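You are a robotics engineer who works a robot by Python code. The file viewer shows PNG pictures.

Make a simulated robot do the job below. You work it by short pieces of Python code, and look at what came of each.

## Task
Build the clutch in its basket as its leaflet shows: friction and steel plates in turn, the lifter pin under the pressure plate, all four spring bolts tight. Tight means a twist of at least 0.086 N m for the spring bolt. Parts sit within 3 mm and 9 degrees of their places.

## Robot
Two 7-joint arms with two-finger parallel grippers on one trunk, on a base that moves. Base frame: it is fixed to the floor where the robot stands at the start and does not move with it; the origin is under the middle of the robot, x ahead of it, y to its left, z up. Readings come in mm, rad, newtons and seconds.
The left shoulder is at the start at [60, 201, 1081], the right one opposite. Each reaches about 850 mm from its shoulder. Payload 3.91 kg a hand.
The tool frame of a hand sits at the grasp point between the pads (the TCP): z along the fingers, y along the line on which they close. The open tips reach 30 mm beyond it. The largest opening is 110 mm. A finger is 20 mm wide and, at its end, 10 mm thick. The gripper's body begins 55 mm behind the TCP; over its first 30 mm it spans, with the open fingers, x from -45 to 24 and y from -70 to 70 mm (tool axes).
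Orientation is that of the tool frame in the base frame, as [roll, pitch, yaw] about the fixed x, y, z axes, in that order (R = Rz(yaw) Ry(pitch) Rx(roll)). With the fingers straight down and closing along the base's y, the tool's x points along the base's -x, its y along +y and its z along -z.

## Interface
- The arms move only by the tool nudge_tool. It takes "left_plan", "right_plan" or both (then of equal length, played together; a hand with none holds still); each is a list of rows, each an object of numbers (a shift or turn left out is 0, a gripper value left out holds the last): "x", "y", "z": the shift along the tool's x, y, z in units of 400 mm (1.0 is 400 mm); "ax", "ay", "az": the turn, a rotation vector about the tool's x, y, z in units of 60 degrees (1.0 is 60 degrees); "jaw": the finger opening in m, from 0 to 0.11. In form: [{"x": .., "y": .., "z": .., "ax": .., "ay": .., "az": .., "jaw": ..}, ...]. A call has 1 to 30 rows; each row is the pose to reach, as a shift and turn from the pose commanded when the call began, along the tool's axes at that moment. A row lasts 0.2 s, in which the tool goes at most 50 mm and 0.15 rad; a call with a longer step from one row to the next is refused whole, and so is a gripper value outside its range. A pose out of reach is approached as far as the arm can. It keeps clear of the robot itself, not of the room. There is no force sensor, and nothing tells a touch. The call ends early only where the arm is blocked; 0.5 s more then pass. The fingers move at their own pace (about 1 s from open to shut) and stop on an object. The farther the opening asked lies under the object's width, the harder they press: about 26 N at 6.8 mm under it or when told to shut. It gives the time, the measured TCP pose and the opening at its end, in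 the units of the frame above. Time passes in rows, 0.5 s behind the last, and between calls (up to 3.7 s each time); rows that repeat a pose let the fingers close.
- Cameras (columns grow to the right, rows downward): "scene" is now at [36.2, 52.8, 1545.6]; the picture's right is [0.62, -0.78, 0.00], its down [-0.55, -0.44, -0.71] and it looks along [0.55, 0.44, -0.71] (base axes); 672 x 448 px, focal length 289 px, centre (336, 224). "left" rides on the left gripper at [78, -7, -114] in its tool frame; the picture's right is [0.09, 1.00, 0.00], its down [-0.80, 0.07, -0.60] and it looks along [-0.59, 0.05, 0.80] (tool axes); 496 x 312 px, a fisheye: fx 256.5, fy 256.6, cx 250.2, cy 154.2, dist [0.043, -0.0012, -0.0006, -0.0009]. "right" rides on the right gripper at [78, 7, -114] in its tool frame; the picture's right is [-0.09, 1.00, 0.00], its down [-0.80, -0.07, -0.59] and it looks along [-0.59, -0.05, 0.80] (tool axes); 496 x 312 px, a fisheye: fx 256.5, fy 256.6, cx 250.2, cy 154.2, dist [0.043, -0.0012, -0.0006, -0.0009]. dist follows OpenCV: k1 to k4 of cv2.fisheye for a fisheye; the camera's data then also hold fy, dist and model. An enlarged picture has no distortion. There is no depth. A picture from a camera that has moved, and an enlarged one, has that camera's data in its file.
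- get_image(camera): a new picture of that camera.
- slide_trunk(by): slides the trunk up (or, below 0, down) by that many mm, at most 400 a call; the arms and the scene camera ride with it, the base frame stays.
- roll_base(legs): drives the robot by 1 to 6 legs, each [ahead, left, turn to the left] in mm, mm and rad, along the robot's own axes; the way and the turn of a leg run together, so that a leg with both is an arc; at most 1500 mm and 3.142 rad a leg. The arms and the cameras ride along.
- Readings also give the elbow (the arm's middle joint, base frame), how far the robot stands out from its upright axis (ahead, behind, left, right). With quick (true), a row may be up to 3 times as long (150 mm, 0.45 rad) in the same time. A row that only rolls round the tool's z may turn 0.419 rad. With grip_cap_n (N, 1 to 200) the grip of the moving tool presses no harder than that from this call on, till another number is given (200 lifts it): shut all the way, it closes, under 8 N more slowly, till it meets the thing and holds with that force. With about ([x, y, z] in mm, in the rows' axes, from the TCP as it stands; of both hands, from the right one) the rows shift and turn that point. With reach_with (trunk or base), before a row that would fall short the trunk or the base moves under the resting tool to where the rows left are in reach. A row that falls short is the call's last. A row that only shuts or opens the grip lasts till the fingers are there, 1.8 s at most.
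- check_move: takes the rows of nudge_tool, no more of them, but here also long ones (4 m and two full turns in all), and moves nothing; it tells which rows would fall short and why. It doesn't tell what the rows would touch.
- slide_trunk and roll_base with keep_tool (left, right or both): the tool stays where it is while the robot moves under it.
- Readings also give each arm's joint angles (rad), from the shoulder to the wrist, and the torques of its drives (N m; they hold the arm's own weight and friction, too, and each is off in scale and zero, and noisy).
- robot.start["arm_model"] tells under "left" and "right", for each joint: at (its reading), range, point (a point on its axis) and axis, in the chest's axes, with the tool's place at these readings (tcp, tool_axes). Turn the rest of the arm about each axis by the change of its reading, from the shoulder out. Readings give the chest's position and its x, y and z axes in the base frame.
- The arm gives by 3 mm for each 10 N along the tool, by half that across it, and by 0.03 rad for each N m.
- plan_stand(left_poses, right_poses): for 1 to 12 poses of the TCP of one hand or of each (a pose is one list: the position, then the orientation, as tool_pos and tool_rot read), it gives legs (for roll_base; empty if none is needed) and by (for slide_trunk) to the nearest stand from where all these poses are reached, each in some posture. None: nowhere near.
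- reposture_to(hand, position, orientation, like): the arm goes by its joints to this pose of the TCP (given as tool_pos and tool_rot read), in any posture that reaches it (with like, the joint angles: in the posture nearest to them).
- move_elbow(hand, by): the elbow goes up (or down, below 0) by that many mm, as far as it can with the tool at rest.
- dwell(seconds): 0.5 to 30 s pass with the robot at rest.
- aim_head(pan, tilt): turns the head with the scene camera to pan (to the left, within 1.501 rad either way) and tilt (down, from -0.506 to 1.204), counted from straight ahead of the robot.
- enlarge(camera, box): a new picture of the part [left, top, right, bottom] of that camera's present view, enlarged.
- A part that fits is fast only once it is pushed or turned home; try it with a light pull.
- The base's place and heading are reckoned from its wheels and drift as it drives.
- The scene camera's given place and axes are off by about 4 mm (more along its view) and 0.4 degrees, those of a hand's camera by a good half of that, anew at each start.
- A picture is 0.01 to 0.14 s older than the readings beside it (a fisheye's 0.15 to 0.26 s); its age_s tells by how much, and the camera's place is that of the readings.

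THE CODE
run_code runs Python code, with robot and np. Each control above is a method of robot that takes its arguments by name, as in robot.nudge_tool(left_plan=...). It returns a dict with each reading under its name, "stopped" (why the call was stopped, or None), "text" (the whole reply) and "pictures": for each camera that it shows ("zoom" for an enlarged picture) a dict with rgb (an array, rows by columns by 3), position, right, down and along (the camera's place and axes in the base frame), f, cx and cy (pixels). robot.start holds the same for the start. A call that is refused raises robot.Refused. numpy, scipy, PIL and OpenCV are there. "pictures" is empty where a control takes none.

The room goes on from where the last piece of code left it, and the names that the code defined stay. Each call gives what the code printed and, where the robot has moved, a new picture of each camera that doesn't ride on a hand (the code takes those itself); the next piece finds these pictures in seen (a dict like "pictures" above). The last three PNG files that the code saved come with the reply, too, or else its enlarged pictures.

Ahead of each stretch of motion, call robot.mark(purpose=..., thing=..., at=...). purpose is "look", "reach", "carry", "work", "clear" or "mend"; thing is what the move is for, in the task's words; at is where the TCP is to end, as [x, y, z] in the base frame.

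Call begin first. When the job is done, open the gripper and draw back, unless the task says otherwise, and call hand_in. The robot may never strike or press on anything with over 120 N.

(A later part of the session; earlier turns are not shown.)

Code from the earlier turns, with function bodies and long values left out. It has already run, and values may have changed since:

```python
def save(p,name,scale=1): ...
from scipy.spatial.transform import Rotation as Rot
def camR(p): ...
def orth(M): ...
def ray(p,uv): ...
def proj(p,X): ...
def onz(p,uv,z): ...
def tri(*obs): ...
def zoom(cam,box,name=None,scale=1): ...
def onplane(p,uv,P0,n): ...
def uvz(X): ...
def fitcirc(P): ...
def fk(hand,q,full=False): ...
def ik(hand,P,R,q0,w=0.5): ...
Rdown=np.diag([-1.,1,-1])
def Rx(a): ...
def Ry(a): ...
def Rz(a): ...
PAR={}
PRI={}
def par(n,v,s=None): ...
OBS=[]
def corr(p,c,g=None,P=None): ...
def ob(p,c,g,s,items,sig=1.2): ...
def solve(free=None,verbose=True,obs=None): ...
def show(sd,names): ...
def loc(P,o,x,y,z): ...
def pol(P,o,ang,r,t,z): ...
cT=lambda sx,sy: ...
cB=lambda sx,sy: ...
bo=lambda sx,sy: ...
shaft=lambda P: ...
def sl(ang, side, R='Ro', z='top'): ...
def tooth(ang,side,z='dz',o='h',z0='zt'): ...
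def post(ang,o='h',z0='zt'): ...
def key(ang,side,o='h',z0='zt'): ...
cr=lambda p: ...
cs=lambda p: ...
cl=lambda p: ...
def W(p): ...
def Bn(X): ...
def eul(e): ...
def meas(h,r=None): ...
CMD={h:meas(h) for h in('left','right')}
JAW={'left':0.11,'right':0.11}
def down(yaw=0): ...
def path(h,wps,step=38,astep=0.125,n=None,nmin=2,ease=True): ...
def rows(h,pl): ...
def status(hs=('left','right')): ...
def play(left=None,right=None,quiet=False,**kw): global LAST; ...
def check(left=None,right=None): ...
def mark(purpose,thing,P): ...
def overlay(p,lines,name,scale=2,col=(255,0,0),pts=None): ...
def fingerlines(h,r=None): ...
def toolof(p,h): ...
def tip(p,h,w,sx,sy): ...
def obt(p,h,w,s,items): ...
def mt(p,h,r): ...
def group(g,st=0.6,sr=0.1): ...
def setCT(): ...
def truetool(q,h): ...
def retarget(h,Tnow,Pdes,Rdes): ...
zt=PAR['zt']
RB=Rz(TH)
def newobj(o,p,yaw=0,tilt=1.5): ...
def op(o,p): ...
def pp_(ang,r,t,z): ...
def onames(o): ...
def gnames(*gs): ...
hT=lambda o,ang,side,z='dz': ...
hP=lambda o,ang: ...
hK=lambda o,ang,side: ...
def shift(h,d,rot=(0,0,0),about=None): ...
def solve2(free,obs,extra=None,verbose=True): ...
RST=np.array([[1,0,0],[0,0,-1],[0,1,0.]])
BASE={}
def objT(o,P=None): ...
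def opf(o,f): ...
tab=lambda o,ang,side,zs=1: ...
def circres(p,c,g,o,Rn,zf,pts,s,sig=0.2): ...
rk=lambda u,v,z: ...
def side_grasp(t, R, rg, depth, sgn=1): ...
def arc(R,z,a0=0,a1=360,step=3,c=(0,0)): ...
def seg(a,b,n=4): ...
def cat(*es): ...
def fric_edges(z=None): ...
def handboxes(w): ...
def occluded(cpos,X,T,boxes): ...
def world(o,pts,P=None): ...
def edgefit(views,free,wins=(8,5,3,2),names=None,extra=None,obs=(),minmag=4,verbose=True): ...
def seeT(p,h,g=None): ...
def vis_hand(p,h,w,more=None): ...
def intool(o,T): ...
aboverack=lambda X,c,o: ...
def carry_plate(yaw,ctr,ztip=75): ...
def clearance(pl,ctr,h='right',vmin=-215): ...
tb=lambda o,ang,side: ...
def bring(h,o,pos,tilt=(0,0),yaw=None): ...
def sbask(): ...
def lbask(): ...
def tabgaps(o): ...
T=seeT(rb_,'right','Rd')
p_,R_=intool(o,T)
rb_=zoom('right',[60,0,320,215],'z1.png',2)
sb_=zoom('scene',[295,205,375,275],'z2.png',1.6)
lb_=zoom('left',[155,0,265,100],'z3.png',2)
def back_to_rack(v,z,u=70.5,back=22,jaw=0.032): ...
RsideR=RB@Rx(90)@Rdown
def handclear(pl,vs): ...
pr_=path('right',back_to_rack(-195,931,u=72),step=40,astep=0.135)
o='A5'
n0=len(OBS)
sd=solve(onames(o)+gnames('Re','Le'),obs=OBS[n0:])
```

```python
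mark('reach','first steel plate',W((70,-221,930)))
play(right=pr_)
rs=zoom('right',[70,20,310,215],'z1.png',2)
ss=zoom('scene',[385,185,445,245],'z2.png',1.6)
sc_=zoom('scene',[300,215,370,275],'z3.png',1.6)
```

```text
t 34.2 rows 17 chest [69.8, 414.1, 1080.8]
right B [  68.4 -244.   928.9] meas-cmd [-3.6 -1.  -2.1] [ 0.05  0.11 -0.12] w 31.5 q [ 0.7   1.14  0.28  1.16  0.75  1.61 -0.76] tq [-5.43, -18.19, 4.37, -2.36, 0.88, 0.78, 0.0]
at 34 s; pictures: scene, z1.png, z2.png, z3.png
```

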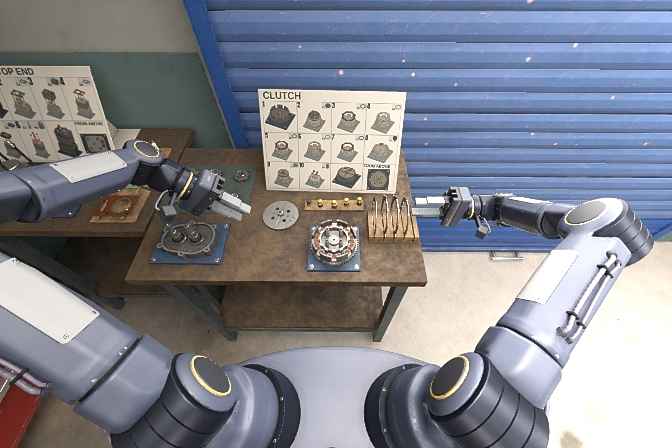

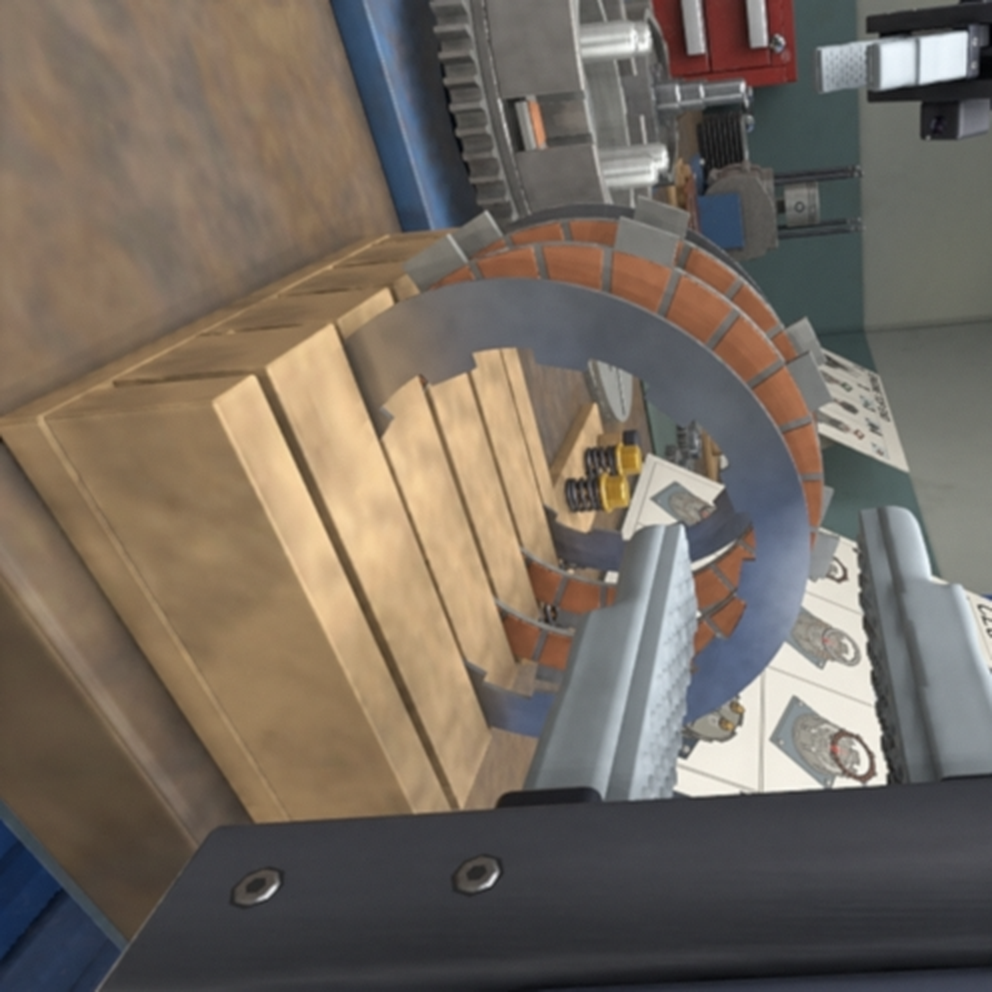

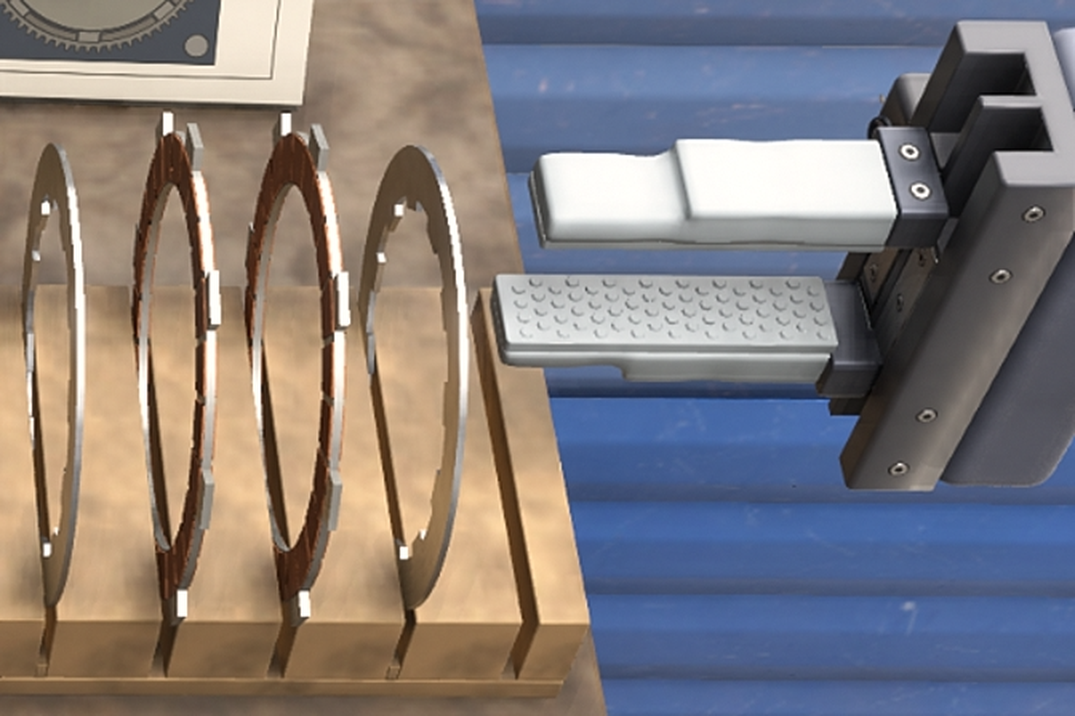

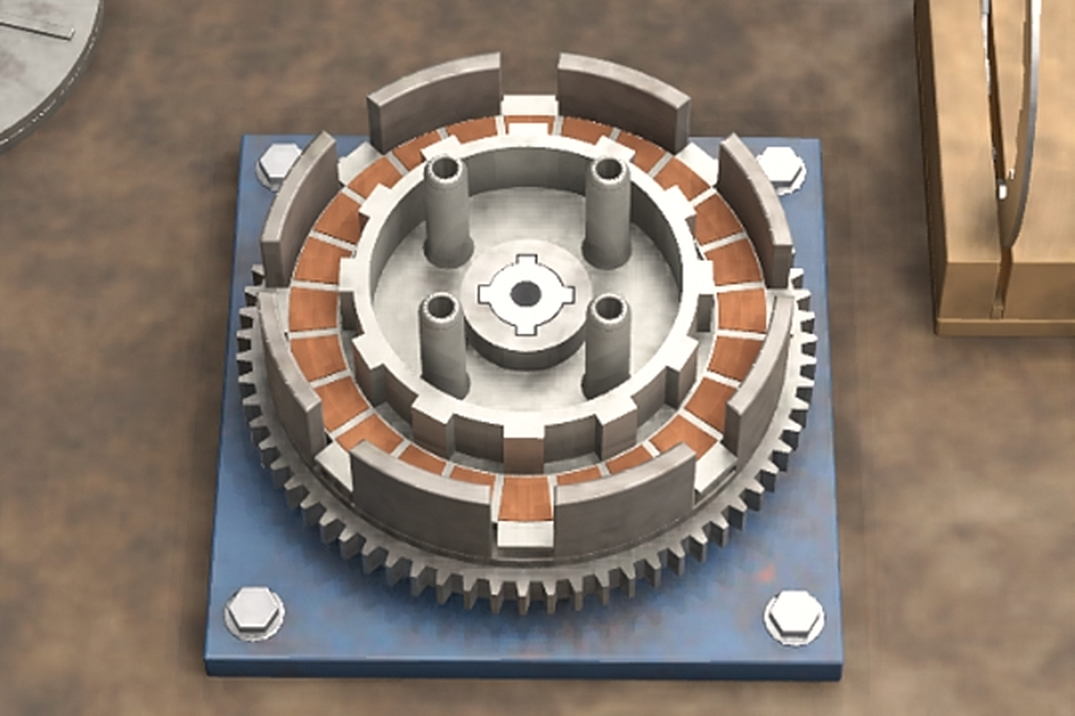

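```python
rs2=zoom('right',[155,70,275,190],'z1.png',2)
ls2=zoom('left',[105,25,180,100],'z2.png',2)
```

```text
at 34 s; pictures: z1.png, z2.png
```

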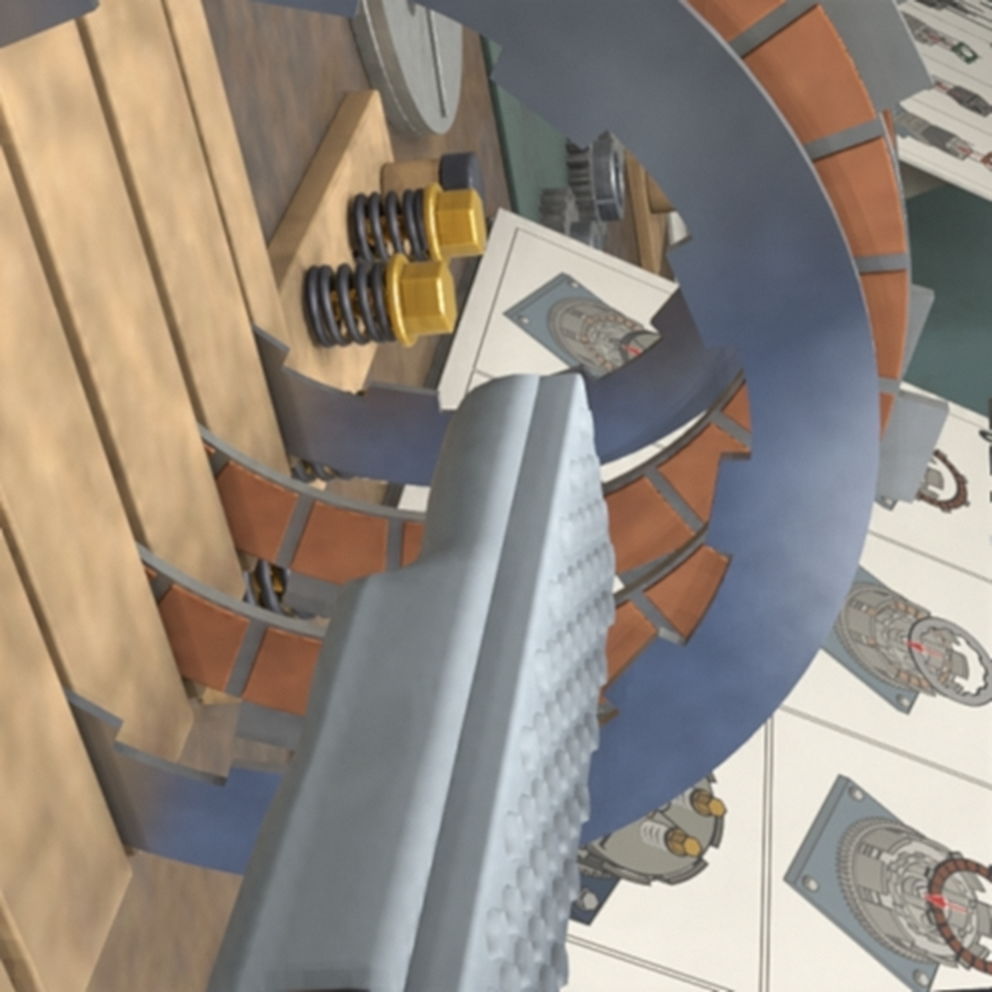

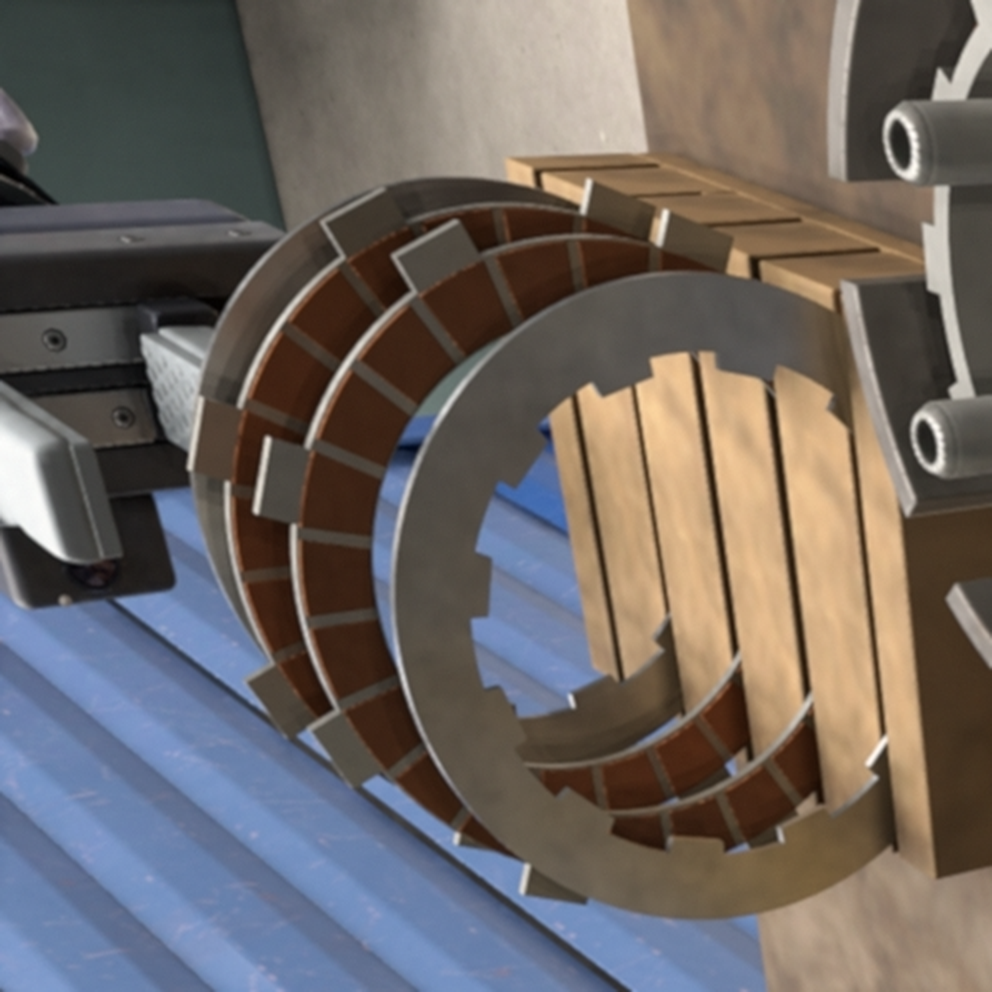

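```python
par('sRo',54,3); par('sRr',42.7,3); par('sRt',39.7,3); par('stw',5,2); par('sth',1.6)
st=lambda o,ang,side,R='sRt',zs=1:opf(o,lambda P:pp_(ang,P[R] if R=='sRt' else np.sqrt(P[R]**2-P['stw']**2),side*P['stw'],zs*P['sth']/2))
def steel_edges(z=None):
    z=PAR['sth']/2 if z is None else z; Ro,Rr,Rt,tw=[PAR[n] for n in('sRo','sRr','sRt','stw')]; es=[arc(Ro,z,step=3)]
    for k in range(12):
        a=15+30*k; es.append(arc(Rr,z,a+9,a+21,4))
        es+= [seg(pp_(a,Rt,-tw,z),pp_(a,Rt,tw,z))]+[seg(pp_(a,Rt+0.3,s*tw,z),pp_(a,Rr-0.6,s*tw,z),2) for s in(1,-1)]
    return cat(*es)
o='S4'; BASE[o]=RST; newobj(o,(70,-195,61),0,3); PRI['S4_y']=(-195.3,0.7); n0=len(OBS); group('Rf',2,0.12)
rk=lambda u,v,z:(lambda P:W((P['rku']+u*P['rkl'],P['rkv']+v*139.5,zt+z*P['rkh'])))
ob(rs,'right','Rf',2,[(st(o,195,1),(429,383)),(st(o,195,-1),(476,367)),(st(o,165,1),(531,363)),(st(o,195,1,'sRr'),(423,375)),(st(o,195,-1,'sRr'),(472,353)),(st(o,165,1,'sRr'),(533,351)),(rk(0,0,1),(213,403)),(rk(0,1,0),(388,235))],sig=1.5)
ob(rs2,'right','Rf',2,[(st(o,135,1),(491,76)),(st(o,135,1,'sRr'),(502,48)),(st(o,105,1),(667,251)),(st(o,105,1,'sRr'),(693,237)),(st(o,105,-1),(707,345)),(st(o,105,-1,'sRr'),(738,346)),(st(o,75,1),(720,461)),(st(o,75,1,'sRr'),(751,458)),(st(o,75,-1),(703,545)),(st(o,75,-1,'sRr'),(731,557)),(st(o,45,1,'sRr'),(685,645))],sig=3)
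e1=circres(rs,'right','Rf',o,'sRo',lambda P:P['sth']/2,[(440,289),(530,278),(640,308),(740,379),(800,480),(809,560),(780,655),(720,708)],2)
o1='S1p'; BASE[o1]=RST; newobj(o1,(70,-111,61),0,3); PRI['S1p_y']=(-111.3,0.7); group('Lf',1.5,0.12)
ob(ls2,'left','Lf',2,[(st(o1,165,1,zs=-1),(651,376)),(st(o1,165,-1,zs=-1),(600,396)),(st(o1,135,1,zs=-1),(549,437)),(st(o1,135,-1,zs=-1),(518,486)),(st(o1,105,1,zs=-1),(491,557)),(st(o1,105,-1,zs=-1),(487,616)),(st(o1,75,1,zs=-1),(500,688)),(st(o1,75,-1,zs=-1),(526,738)),(st(o1,45,1,zs=-1),(568,788)),(st(o1,45,-1,zs=-1),(613,818)),(st(o1,15,1,zs=-1),(671,837)),(st(o1,15,-1,zs=-1),(722,840)),(st(o1,195,-1,zs=-1),(716,368)),
   (st(o1,165,1,'sRr',-1),(651,358)),(st(o1,105,1,'sRr',-1),(475,553)),(st(o1,105,-1,'sRr',-1),(471,619)),(st(o1,75,1,'sRr',-1),(483,689)),(rk(1,1,1),(938,878)),(rk(0,0,1),(507,158)),(hP('HB',225),(902,143)),(hP('HB',315),(930,437))],sig=2)
e2=circres(ls2,'left','Lf',o1,'sRo',lambda P:-P['sth']/2,[(700,274),(560,309),(440,416),(394,600),(440,790),(560,889),(700,919),(850,880)],2)
sd=solve2(onames(o)+onames(o1)+gnames('Rf','Lf')+['sRo','sRr','sRt','stw'],OBS[n0:],lambda P:np.r_[e1(P),e2(P)])
overlay(corr(rs,'right','Rf'),[],'z1.png',pts=world(o,steel_edges()[0]))
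overlay(corr(ls2,'left','Lf'),[],'z2.png',pts=world(o1,steel_edges(-0.8)[0]))
overlay(corr(ss,'scene','S1'),[],'z3.png',1.6,pts=np.r_[world(o1,steel_edges(-0.8)[0]),world(o,steel_edges(-0.8)[0])])
T=seeT(rs,'right','Rf'); p_,R_=intool(o,T); print('in tool',p_,np.degrees(Rot.from_matrix(R_@np.diag([-1,1,-1])).as_rotvec()),'tool',Bn(T[0]))
```

```text
rms 1.62 max 10.3 at 14
S4_x=69.67±0.36, S4_y=-194.85±0.69, S4_z=59.99±0.61, S4_rx=0.12±0.78, S4_ry=-0.39±0.44, S4_a=0.11±0.25, S1p_x=69.67±0.33, S1p_y=-111.09±0.70, S1p_z=61.61±0.43, S1p_rx=0.38±0.61, S1p_ry=0.22±0.51, S1p_a=0.36±0.27, Rf_t0=0.60±0.72, Rf_t1=-2.16±0.44, Rf_t2=1.40±0.90, Rf_r0=0.02±0.10, Rf_r1=0.16±0.15, Rf_r2=0.10±0.14, Lf_t0=-0.21±0.59, Lf_t1=-0.85±0.77, Lf_t2=-0.93±1.02, Lf_r0=-0.11±0.09, Lf_r1=0.00±0.08, Lf_r2=-0.05±0.10, sRo=54.17±0.21, sRr=42.16±0.18, sRt=39.38±0.16, stw=4.98±0.07
in tool [ -2.157 -46.695  45.994] [-0.32  -0.26  -0.321] tool [  67.575 -240.677  929.255]
at 34 s; pictures: z1.png, z2.png, z3.png
```

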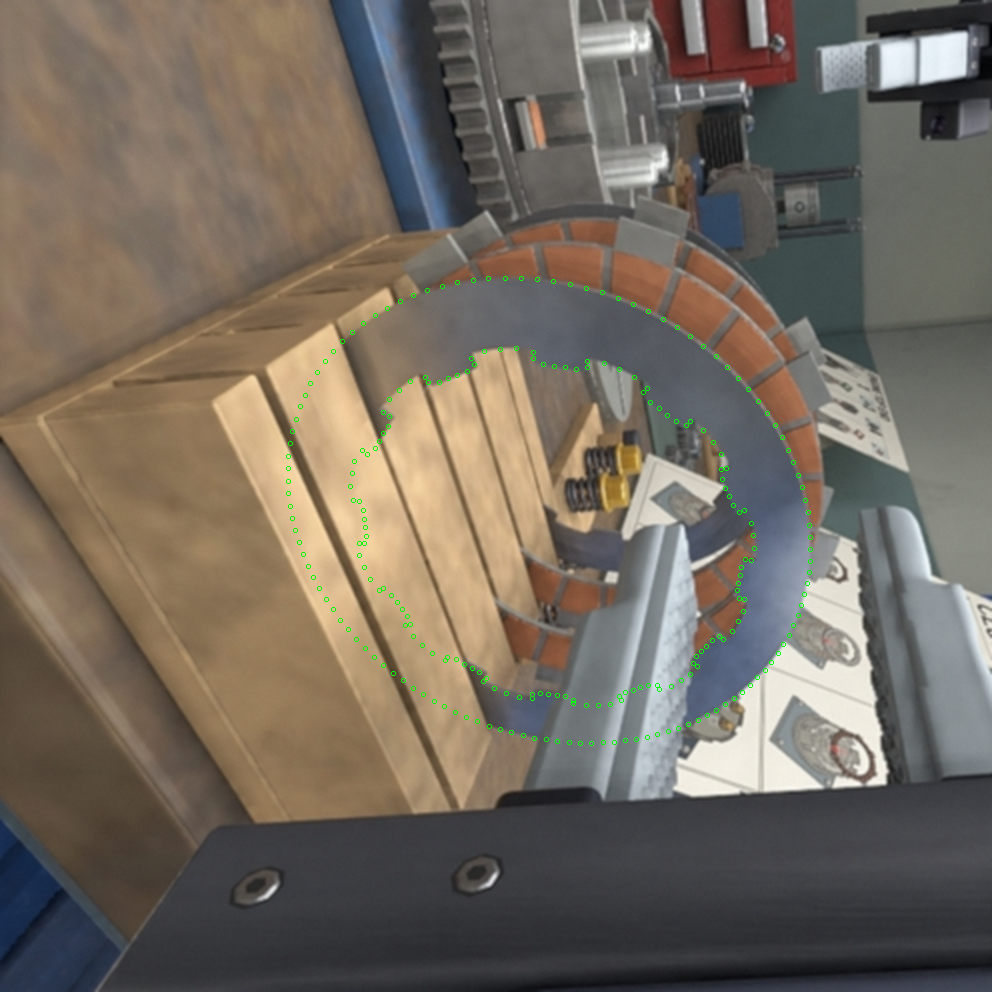

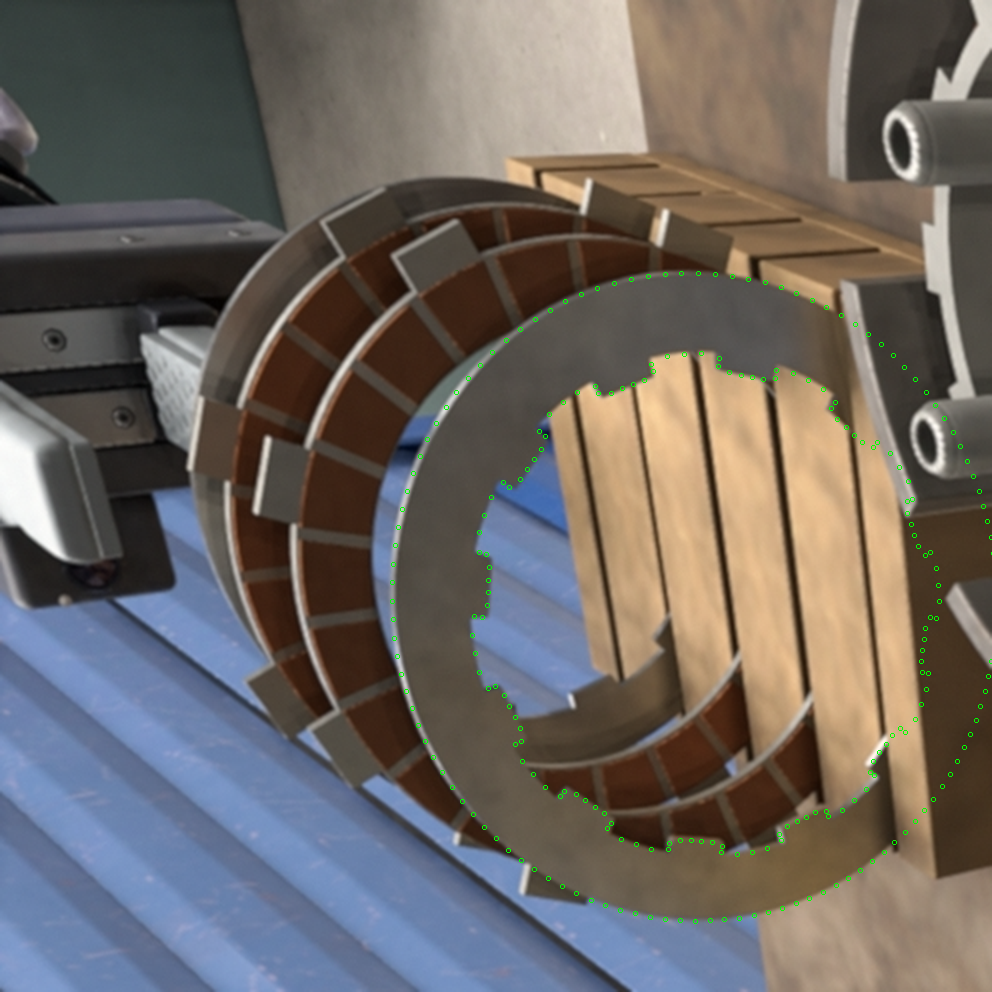

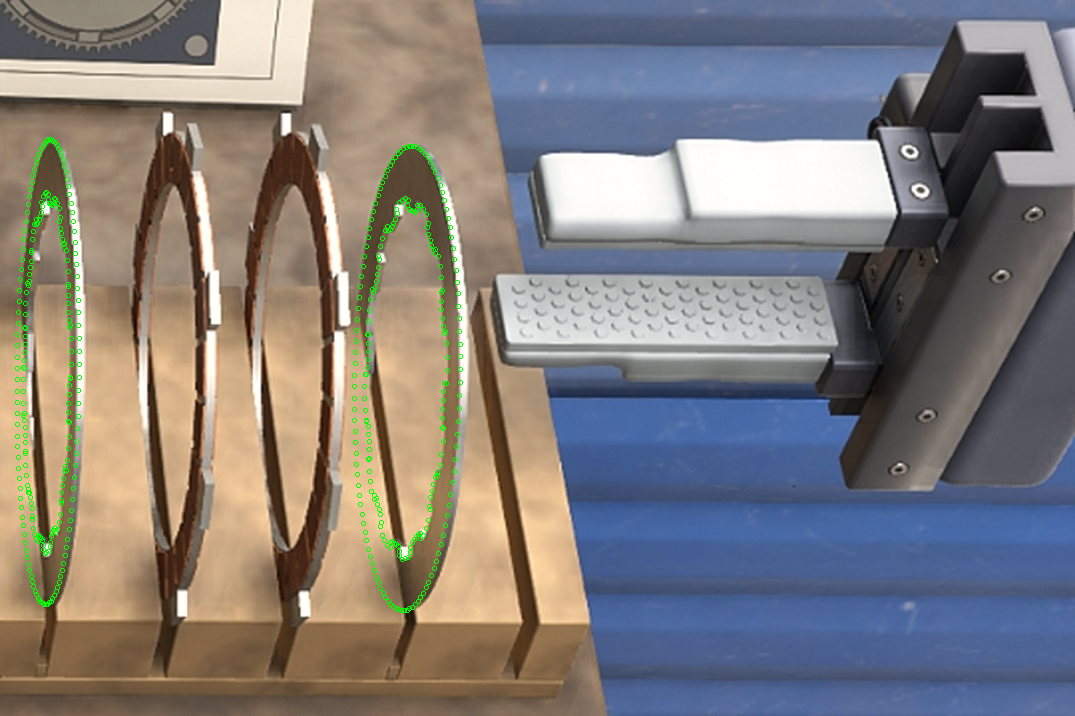

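```python
def toolmove(h,d,rot=(0,0,0)):
    P,R=CMD[h]; return P+R@np.array(d,float),R@Rot.from_rotvec(np.radians(rot)).as_matrix()
a=toolmove('right',(-1.6,0,10)); b=toolmove('right',(-2.1,0,18.8))
play(right=[(*a,0.030),(*b,0.026)])
rs=zoom('right',[70,20,310,215],'z1.png',2)
ss=zoom('scene',[395,185,435,225],'z2.png',1.6)
def fitstand(o,pic,h,g,edges,w,pred,names=None,more=aboverack):
    """fit a standing plate in a hand picture; pred = expected centre in the tool frame"""
    group(g,3,0.1); T=seeT(pic,h); t,R=objT(o); d=(t-T[1]@np.array(pred))-T[0]; dc=orth(camR(pic))@d
    for i in range(3): PAR[f'{g}_t{i}']=dc[i]; PRI[f'{g}_t{i}']=(dc[i],2)
    edgefit([(pic,h,g,[(o,edges)],vis_hand(pic,h,w,more))],gnames(g),wins=(7,5,3,2),names=names)
    T=seeT(pic,h,g); p_,R_=intool(o,T); print('in tool',p_,np.degrees(Rot.from_matrix(R_@np.diag([-1,1,-1])).as_rotvec()),'tool',Bn(T[0])); return p_,R_
fitstand('S4',rs,'right','Rg',steel_edges(),26,(0,-46.7,27.2),['z3.png']);
```

```text
t 35.2 rows 2 chest [69.8, 414.1, 1080.8]
right B [  71.6 -224.1  929.2] meas-cmd [-2.5  0.1 -1.8] [ 0.16  0.11 -0.12] w 25.6 q [ 0.68  1.14  0.29  1.19  0.76  1.56 -0.77] tq [-5.47, -18.59, 4.45, -2.61, 0.9, 0.93, 0.07]
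Rg/S4 n=127 med=0.39px

in tool [  0.9   -46.403  25.398] [-0.201 -0.182 -0.447] tool [  70.746 -220.188  928.824]
at 35 s; pictures: scene, z1.png, z2.png, z3.png
```

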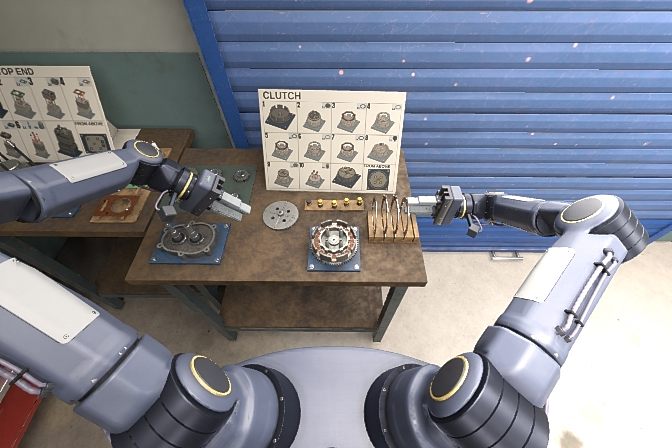

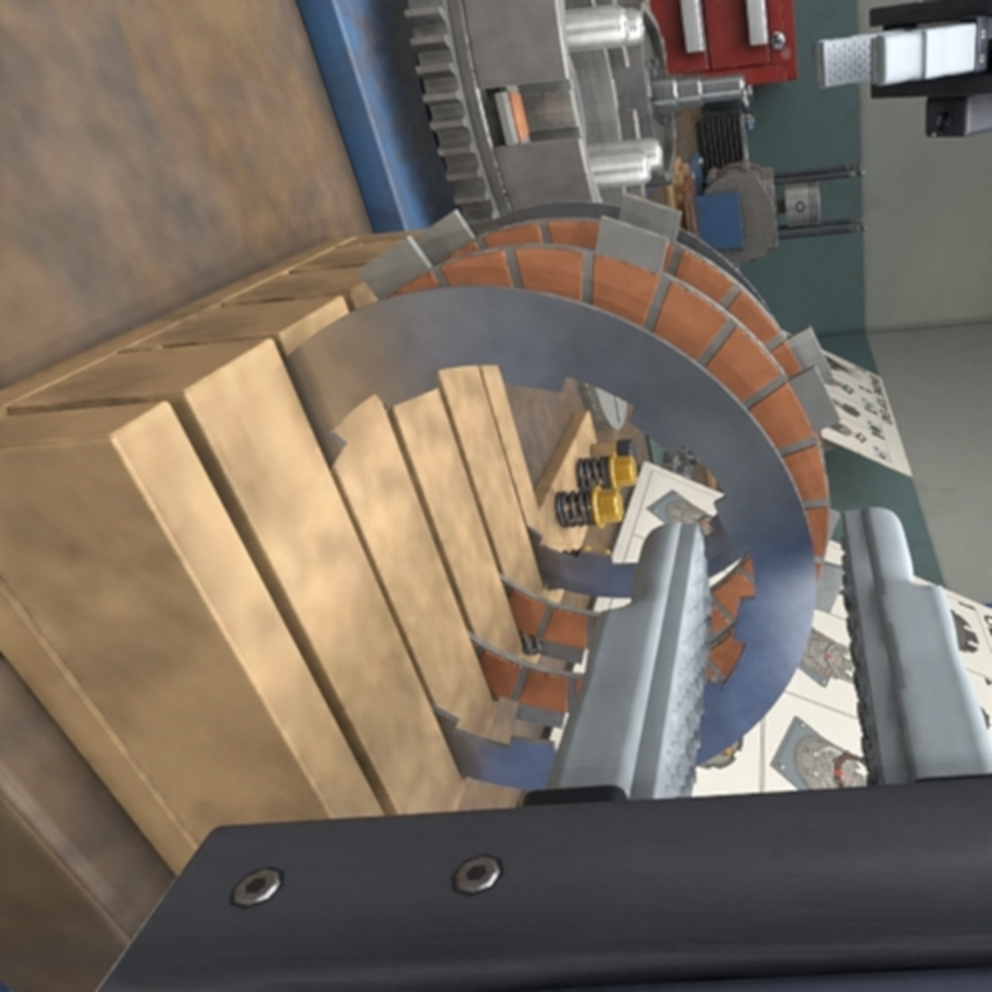

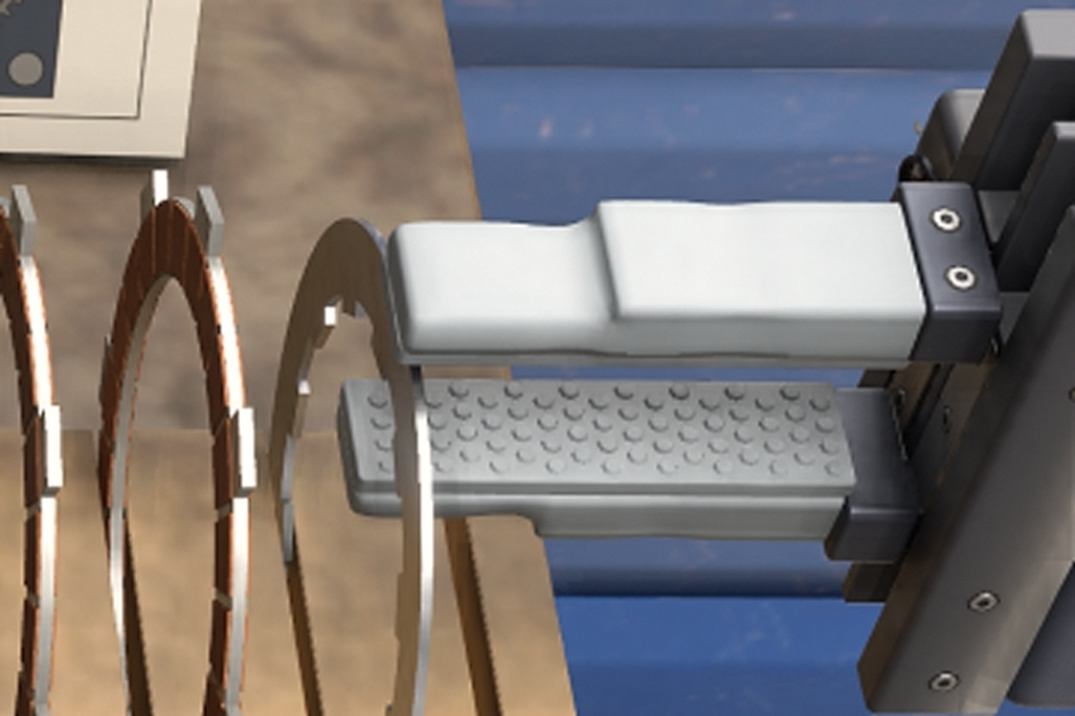

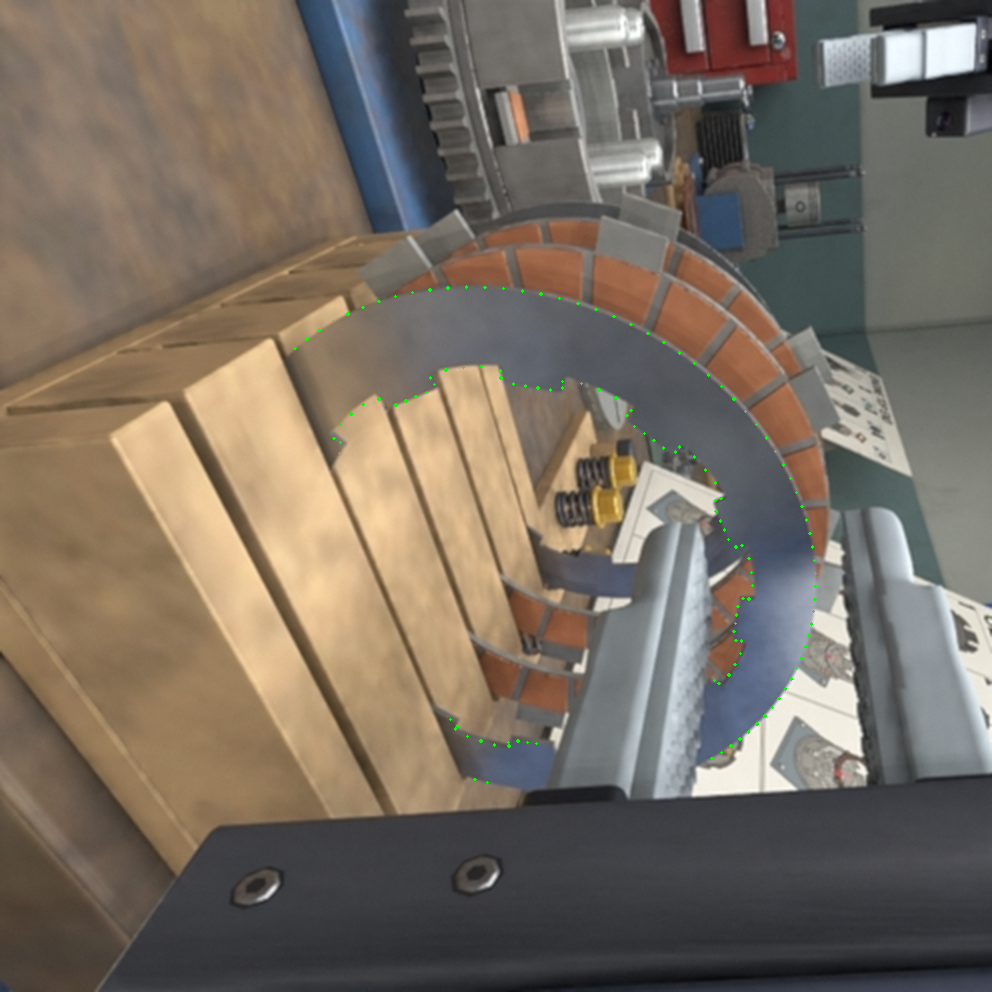

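```python
a=toolmove('right',(0.6,0.2,-1.3))
play(right=[(*a,0.022),(*a,0.007)])
rs=zoom('right',[70,20,310,215])
p_,R_=fitstand('S4',rs,'right','Rh',steel_edges(),15,(0,-46.2,26.6),['z1.png'])
pr_=path('right',carry_plate(0,p_,ztip=74),step=36,astep=0.135)
print(len(pr_),clearance(pr_,p_,vmin=-180))
```

```text
t 36.1 rows 2 chest [69.8, 414.1, 1080.8]
right B [  71.  -225.7  930.1] meas-cmd [-2.5 -0.2 -1.1] [ 0.16  0.23 -0.12] w 15.2 q [ 0.68  1.14  0.29  1.19  0.76  1.56 -0.76] tq [-5.43, -18.99, 4.69, -2.14, 0.99, 0.85, 0.0]
Rh/S4 n=110 med=0.35px

in tool [  0.031 -46.126  27.815] [-1.551  0.21  -0.302] tool [  69.569 -221.506  929.197]
20 [29, 30, 35, 39, 41, 43, 44, 45, 42, 38, 39, 37, 34, 28, 30, 32, 45, 53, 52, 51]
at 36 s; pictures: scene, z1.png
```

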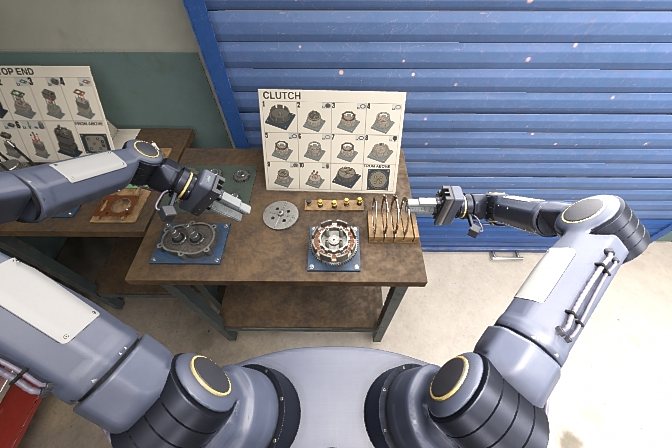

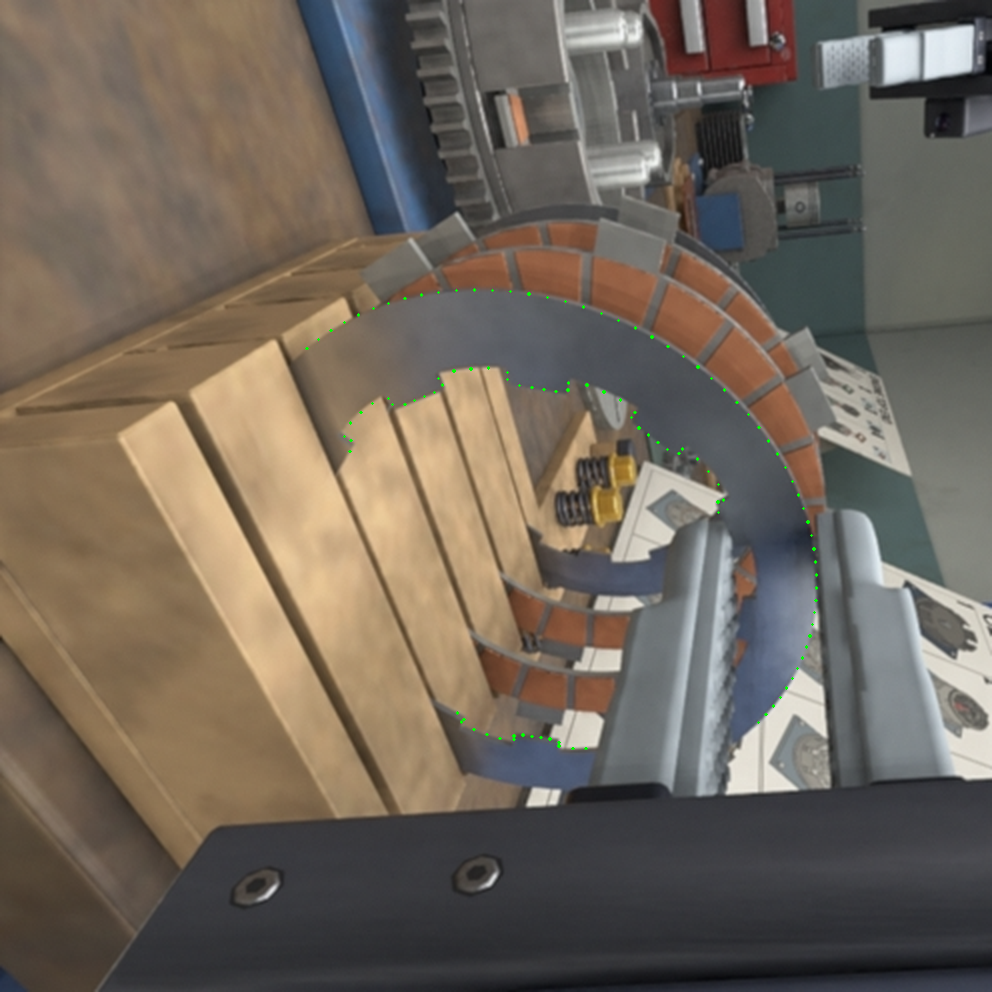

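```python
w=carry_plate(0,p_,ztip=69); Pf,Rf=w[-1]; Rt=RB@Rx(1.5)@RB.T@Rf
w[-1]=(Pf+Rf@p_-Rt@p_-[0,0,1.2]+RB@np.array([0.7,-1.2,-2.5]),Rt)
pr_=path('right',w,step=36,astep=0.135)
mark('carry','first steel plate',pr_[-1][0]-[0,0,8])
play(right=pr_)
def three():
    return zoom('right',[70,0,320,215],'z1.png',2),zoom('scene',[300,215,370,275],'z2.png',1.6),zoom('left',[155,0,265,100],'z3.png',2)
ra,sa,la=three()
```

```text
t 41.2 rows 20 chest [69.4, 416.5, 1079.1]
right B [  0.   43.9 916.9] meas-cmd [-0.7 -0.3 -2. ] [ 0.37 -0.17 -0.  ] w 15.2 q [-0.64  0.93 -0.14  1.55 -0.22  0.84  0.71] tq [-4.43, -15.57, 1.79, -4.33, 0.01, -0.02, -0.02]
at 41 s; pictures: scene, z1.png, z2.png, z3.png
```

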